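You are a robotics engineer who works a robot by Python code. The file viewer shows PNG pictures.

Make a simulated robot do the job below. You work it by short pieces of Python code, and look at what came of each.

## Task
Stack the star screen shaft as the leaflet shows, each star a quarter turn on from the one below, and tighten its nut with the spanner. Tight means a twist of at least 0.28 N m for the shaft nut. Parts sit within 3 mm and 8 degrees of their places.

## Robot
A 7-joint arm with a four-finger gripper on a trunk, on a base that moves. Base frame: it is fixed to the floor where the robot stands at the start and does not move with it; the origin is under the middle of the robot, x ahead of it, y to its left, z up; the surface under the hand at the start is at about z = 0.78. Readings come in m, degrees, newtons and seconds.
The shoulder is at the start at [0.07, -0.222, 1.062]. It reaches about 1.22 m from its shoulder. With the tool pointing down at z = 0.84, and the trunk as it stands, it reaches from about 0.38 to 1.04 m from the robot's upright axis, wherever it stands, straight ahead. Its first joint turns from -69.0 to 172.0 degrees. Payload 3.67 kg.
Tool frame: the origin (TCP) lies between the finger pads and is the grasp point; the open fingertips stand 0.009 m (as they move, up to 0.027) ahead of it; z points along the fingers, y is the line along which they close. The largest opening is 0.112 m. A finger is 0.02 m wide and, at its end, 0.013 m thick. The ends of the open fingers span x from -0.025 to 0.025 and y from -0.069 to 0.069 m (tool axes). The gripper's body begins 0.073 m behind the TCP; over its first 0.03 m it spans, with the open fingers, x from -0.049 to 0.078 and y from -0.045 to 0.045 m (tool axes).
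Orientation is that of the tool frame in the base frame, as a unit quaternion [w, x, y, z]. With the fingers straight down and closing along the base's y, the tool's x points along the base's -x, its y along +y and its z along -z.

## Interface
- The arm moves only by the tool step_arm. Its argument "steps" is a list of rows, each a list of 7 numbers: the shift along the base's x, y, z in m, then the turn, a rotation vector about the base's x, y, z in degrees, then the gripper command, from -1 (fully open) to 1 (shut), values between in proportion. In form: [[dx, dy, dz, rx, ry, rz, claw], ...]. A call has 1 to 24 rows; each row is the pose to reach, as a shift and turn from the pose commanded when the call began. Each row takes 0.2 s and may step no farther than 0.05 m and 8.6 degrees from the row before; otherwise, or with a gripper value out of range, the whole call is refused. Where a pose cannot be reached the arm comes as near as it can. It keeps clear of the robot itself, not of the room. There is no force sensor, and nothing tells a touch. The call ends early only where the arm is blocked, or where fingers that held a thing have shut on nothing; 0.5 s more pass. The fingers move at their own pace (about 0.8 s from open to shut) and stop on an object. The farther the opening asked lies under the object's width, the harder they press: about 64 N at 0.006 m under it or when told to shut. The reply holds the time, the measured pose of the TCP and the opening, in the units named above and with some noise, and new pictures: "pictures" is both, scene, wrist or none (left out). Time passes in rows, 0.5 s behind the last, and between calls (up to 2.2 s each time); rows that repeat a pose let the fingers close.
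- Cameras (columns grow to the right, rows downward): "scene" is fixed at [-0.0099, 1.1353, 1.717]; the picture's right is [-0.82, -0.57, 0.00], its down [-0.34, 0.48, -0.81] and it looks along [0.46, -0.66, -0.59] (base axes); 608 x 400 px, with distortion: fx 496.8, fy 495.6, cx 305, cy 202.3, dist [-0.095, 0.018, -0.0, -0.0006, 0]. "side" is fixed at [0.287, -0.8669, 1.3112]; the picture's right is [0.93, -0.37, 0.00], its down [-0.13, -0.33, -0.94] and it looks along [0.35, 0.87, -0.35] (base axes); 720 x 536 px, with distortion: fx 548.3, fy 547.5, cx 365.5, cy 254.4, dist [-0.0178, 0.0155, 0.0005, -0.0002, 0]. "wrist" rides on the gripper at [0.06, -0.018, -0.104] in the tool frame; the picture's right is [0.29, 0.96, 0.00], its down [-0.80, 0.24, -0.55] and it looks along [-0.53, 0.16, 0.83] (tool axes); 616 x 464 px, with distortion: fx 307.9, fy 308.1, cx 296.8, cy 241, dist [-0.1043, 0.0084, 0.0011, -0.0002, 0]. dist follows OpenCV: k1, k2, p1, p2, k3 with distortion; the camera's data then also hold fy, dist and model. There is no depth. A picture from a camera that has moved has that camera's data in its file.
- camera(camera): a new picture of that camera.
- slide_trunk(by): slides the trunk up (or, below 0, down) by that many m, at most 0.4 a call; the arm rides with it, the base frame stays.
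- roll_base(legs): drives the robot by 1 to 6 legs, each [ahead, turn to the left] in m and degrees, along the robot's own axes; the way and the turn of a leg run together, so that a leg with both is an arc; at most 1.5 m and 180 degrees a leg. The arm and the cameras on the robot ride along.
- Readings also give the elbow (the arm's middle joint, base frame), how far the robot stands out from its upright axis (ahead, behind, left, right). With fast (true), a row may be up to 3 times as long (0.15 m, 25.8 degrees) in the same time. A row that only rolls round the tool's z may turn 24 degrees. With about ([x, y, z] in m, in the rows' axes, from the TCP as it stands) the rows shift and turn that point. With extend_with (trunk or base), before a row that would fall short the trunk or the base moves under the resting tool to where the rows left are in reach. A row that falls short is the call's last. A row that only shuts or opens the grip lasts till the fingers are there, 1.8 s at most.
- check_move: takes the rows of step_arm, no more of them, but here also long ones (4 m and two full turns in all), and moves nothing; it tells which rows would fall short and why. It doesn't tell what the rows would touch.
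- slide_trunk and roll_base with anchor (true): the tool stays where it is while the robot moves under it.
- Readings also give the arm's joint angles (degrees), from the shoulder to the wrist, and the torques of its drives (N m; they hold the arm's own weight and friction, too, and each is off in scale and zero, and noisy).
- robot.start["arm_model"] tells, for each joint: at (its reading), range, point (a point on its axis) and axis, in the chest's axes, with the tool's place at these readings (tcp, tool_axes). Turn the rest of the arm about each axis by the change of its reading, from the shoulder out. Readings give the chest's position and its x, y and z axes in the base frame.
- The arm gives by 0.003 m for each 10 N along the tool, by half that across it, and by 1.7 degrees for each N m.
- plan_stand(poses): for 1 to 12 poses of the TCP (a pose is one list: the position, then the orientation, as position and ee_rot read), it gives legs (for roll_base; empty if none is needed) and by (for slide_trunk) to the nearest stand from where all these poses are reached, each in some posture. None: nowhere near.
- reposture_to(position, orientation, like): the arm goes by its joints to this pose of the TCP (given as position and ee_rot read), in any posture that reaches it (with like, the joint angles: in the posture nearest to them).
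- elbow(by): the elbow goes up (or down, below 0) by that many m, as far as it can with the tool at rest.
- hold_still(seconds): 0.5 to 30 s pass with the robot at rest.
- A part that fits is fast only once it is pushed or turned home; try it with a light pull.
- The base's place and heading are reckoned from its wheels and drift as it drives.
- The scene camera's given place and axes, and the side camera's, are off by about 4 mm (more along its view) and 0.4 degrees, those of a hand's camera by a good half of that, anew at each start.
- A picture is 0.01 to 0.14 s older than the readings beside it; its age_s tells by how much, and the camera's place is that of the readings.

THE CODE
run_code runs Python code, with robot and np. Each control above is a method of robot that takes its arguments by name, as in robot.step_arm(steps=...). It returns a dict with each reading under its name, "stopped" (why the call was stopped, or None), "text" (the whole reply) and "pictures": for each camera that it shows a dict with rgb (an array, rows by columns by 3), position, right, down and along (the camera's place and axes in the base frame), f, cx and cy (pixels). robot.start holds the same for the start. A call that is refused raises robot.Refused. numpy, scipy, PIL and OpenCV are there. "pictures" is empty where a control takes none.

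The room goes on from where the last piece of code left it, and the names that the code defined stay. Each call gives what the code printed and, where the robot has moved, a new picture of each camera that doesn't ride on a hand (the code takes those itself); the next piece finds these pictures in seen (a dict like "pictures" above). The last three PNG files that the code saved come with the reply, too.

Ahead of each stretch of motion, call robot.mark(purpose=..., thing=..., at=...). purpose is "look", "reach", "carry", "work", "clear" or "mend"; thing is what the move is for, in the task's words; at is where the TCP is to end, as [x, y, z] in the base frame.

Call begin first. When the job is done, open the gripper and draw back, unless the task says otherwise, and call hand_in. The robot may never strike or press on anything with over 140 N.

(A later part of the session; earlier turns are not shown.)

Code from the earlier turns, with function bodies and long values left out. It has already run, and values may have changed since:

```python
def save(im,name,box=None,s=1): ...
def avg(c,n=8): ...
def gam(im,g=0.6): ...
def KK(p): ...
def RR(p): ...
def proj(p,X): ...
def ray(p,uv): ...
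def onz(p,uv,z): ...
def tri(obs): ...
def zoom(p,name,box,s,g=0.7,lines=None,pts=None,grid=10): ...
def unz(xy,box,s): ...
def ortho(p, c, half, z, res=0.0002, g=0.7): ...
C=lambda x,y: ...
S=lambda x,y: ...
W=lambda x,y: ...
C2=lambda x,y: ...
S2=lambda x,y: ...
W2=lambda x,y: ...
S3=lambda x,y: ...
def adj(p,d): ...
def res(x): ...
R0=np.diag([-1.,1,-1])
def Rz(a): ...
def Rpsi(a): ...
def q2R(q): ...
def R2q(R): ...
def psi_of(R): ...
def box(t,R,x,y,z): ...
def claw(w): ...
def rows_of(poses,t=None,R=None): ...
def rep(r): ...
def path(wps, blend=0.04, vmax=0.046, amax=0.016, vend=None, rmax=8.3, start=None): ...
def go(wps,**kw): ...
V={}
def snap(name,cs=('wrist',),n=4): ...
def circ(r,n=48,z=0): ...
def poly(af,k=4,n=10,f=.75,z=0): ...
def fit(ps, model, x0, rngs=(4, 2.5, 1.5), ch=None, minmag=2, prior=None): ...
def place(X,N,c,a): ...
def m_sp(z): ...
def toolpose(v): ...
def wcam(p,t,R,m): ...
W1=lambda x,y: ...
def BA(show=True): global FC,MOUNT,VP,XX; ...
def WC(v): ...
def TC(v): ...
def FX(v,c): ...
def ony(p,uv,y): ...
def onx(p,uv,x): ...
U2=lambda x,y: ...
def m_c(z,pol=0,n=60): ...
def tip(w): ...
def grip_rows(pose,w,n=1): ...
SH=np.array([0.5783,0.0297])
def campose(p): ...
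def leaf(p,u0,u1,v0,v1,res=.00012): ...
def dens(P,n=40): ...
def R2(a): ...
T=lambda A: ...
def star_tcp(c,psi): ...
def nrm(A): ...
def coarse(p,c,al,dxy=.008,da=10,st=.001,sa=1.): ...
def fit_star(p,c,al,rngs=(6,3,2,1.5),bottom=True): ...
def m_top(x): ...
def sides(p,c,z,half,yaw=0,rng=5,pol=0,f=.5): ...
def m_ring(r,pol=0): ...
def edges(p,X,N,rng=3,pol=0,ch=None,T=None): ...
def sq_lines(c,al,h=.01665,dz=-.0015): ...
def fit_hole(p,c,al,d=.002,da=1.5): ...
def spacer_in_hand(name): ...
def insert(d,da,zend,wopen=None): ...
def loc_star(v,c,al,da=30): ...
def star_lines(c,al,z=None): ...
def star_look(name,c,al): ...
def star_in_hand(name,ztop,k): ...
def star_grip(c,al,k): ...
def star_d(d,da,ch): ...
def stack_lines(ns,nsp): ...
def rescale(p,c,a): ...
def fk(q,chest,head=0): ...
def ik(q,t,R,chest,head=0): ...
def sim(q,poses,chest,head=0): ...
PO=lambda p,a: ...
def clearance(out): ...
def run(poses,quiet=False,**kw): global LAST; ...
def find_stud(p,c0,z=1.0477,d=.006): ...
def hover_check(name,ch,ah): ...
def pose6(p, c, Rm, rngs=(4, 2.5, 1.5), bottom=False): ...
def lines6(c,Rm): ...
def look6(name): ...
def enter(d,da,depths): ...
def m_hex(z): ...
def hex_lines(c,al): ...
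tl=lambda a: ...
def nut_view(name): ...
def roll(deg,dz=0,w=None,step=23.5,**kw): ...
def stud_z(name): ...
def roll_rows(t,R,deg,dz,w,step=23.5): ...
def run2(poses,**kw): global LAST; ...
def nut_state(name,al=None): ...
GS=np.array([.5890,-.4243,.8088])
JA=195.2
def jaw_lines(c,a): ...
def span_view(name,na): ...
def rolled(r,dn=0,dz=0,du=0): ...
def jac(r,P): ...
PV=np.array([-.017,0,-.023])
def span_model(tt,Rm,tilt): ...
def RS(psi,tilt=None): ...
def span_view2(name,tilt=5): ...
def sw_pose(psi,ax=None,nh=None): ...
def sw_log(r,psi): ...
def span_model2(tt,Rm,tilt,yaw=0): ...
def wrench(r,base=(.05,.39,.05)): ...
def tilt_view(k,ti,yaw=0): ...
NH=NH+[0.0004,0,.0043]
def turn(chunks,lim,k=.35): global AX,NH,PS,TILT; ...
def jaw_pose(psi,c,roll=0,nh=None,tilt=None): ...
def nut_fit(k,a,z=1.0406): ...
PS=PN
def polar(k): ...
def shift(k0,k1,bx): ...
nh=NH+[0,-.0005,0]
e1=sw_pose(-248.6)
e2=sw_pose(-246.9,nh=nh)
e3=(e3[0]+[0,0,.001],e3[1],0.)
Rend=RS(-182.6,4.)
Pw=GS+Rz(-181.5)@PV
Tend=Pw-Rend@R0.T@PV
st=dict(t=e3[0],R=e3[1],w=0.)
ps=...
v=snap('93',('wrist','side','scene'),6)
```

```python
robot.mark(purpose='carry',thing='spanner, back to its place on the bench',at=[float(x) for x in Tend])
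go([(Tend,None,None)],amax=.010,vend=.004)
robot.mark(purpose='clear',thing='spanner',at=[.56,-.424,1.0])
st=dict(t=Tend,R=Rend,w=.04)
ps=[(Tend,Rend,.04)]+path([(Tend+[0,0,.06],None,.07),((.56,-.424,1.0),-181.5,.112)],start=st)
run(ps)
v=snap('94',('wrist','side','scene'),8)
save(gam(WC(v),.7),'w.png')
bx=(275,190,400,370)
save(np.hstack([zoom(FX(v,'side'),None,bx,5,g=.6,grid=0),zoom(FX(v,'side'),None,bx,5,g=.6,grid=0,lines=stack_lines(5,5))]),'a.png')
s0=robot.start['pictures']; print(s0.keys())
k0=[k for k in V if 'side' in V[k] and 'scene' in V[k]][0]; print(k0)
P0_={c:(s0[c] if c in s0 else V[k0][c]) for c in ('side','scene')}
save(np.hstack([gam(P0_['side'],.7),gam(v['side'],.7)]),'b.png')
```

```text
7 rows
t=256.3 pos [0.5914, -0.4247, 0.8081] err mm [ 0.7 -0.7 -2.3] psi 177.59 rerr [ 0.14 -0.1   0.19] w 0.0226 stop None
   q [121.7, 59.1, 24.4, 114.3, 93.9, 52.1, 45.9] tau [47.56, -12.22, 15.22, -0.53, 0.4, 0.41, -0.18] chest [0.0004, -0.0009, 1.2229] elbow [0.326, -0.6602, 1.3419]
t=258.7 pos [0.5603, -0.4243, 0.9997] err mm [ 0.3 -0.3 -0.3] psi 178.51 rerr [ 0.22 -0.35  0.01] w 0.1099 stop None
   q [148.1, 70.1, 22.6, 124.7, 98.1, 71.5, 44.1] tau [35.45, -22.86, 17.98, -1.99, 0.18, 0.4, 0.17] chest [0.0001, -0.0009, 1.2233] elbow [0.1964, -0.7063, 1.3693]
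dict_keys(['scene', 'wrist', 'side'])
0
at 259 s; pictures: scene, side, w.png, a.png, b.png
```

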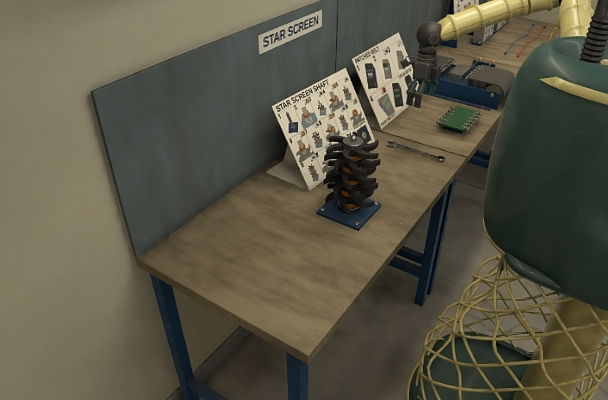

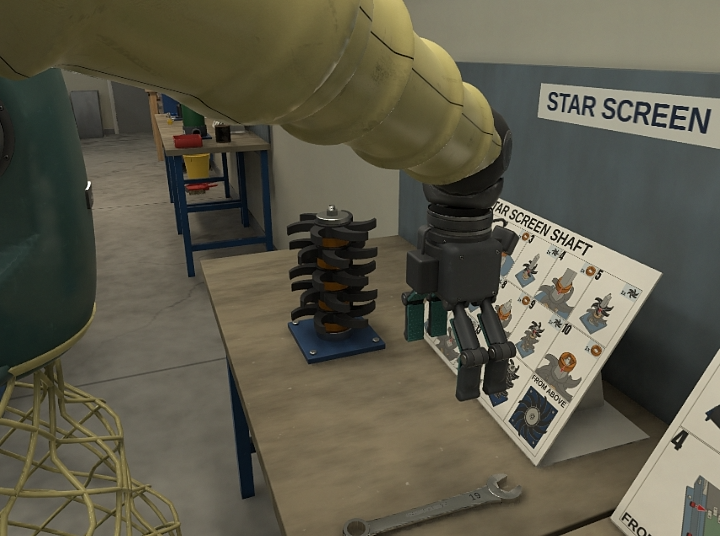

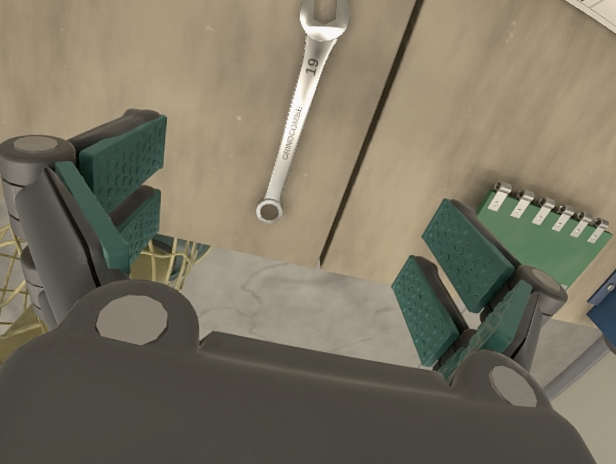

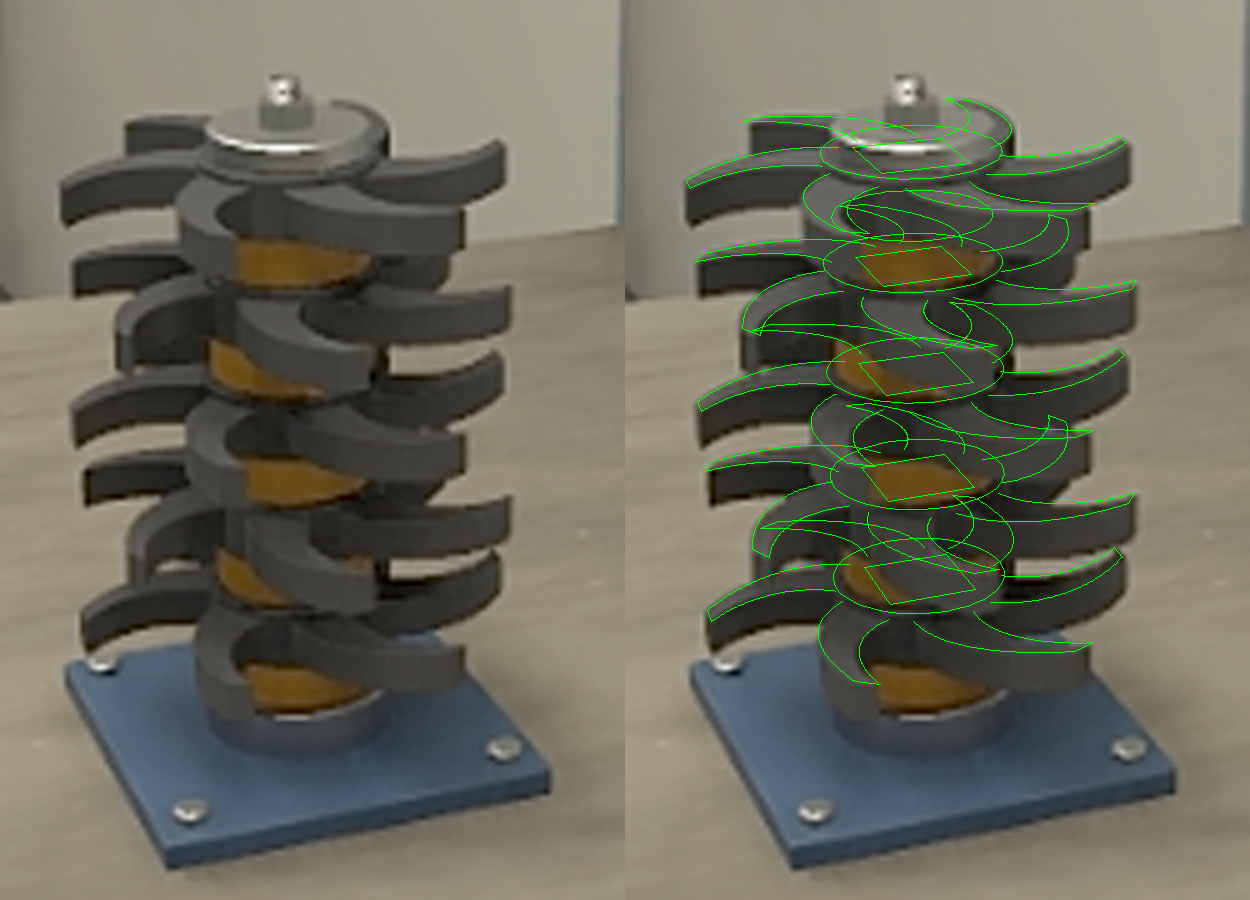

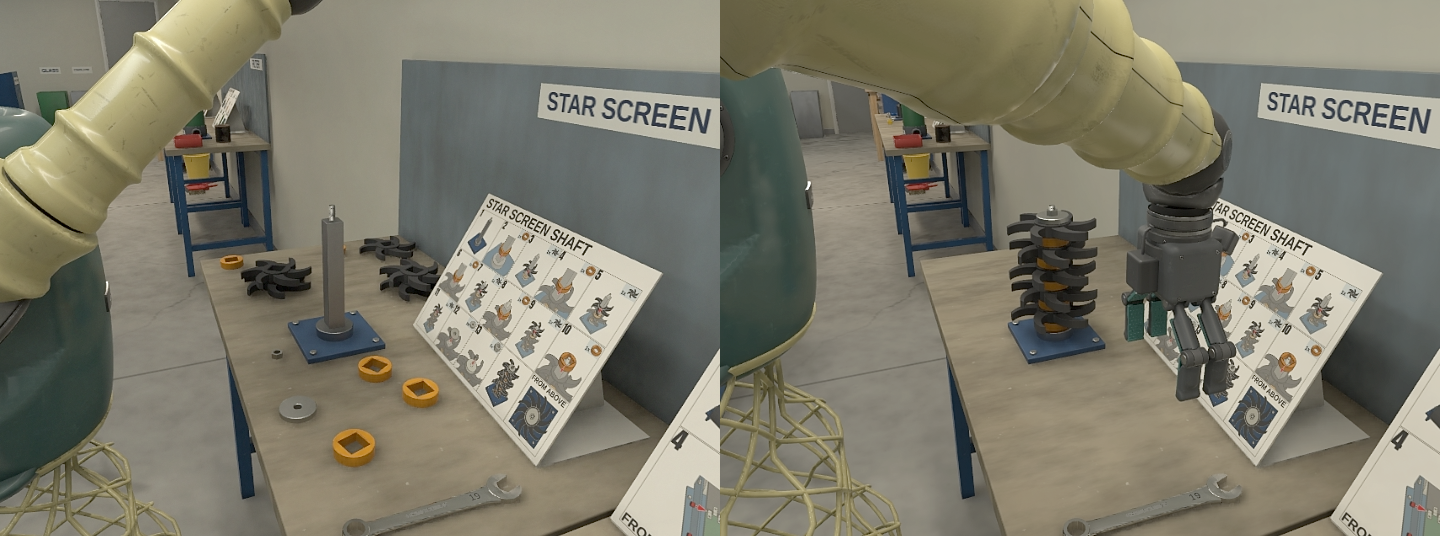

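```python
print('top tip',shift('92','94',(360,228,374,242)),'star4',shift('92','94',(366,243,382,258)))
p=FX(V['94'],'side'); bx=(314,198,350,224)
L=hex_lines([SH[0],SH[1],1.0392],-49.6+30)+hex_lines([SH[0],SH[1],1.0294],-49.6+30)
save(np.hstack([zoom(p,None,bx,19,g=.8,grid=0),zoom(p,None,bx,19,g=.8,grid=0,lines=L)]),'a.png')
```

```text
top tip [0.0255 0.0192] star4 [0.0238 0.1567]
at 259 s; pictures: a.png
```

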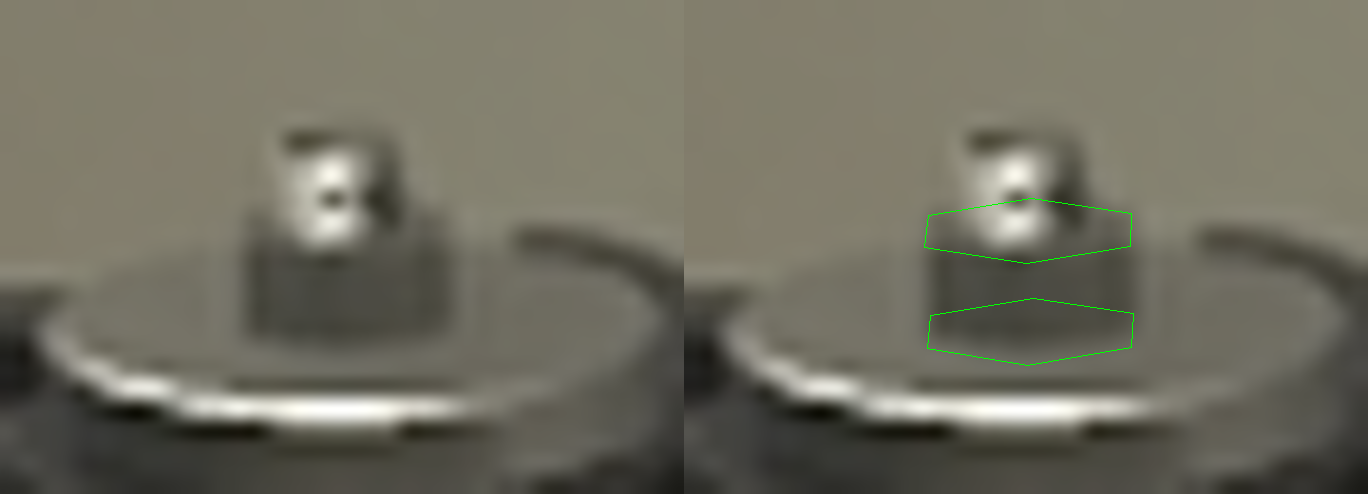

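Request:
hand_in()

```text
Handed in.
```

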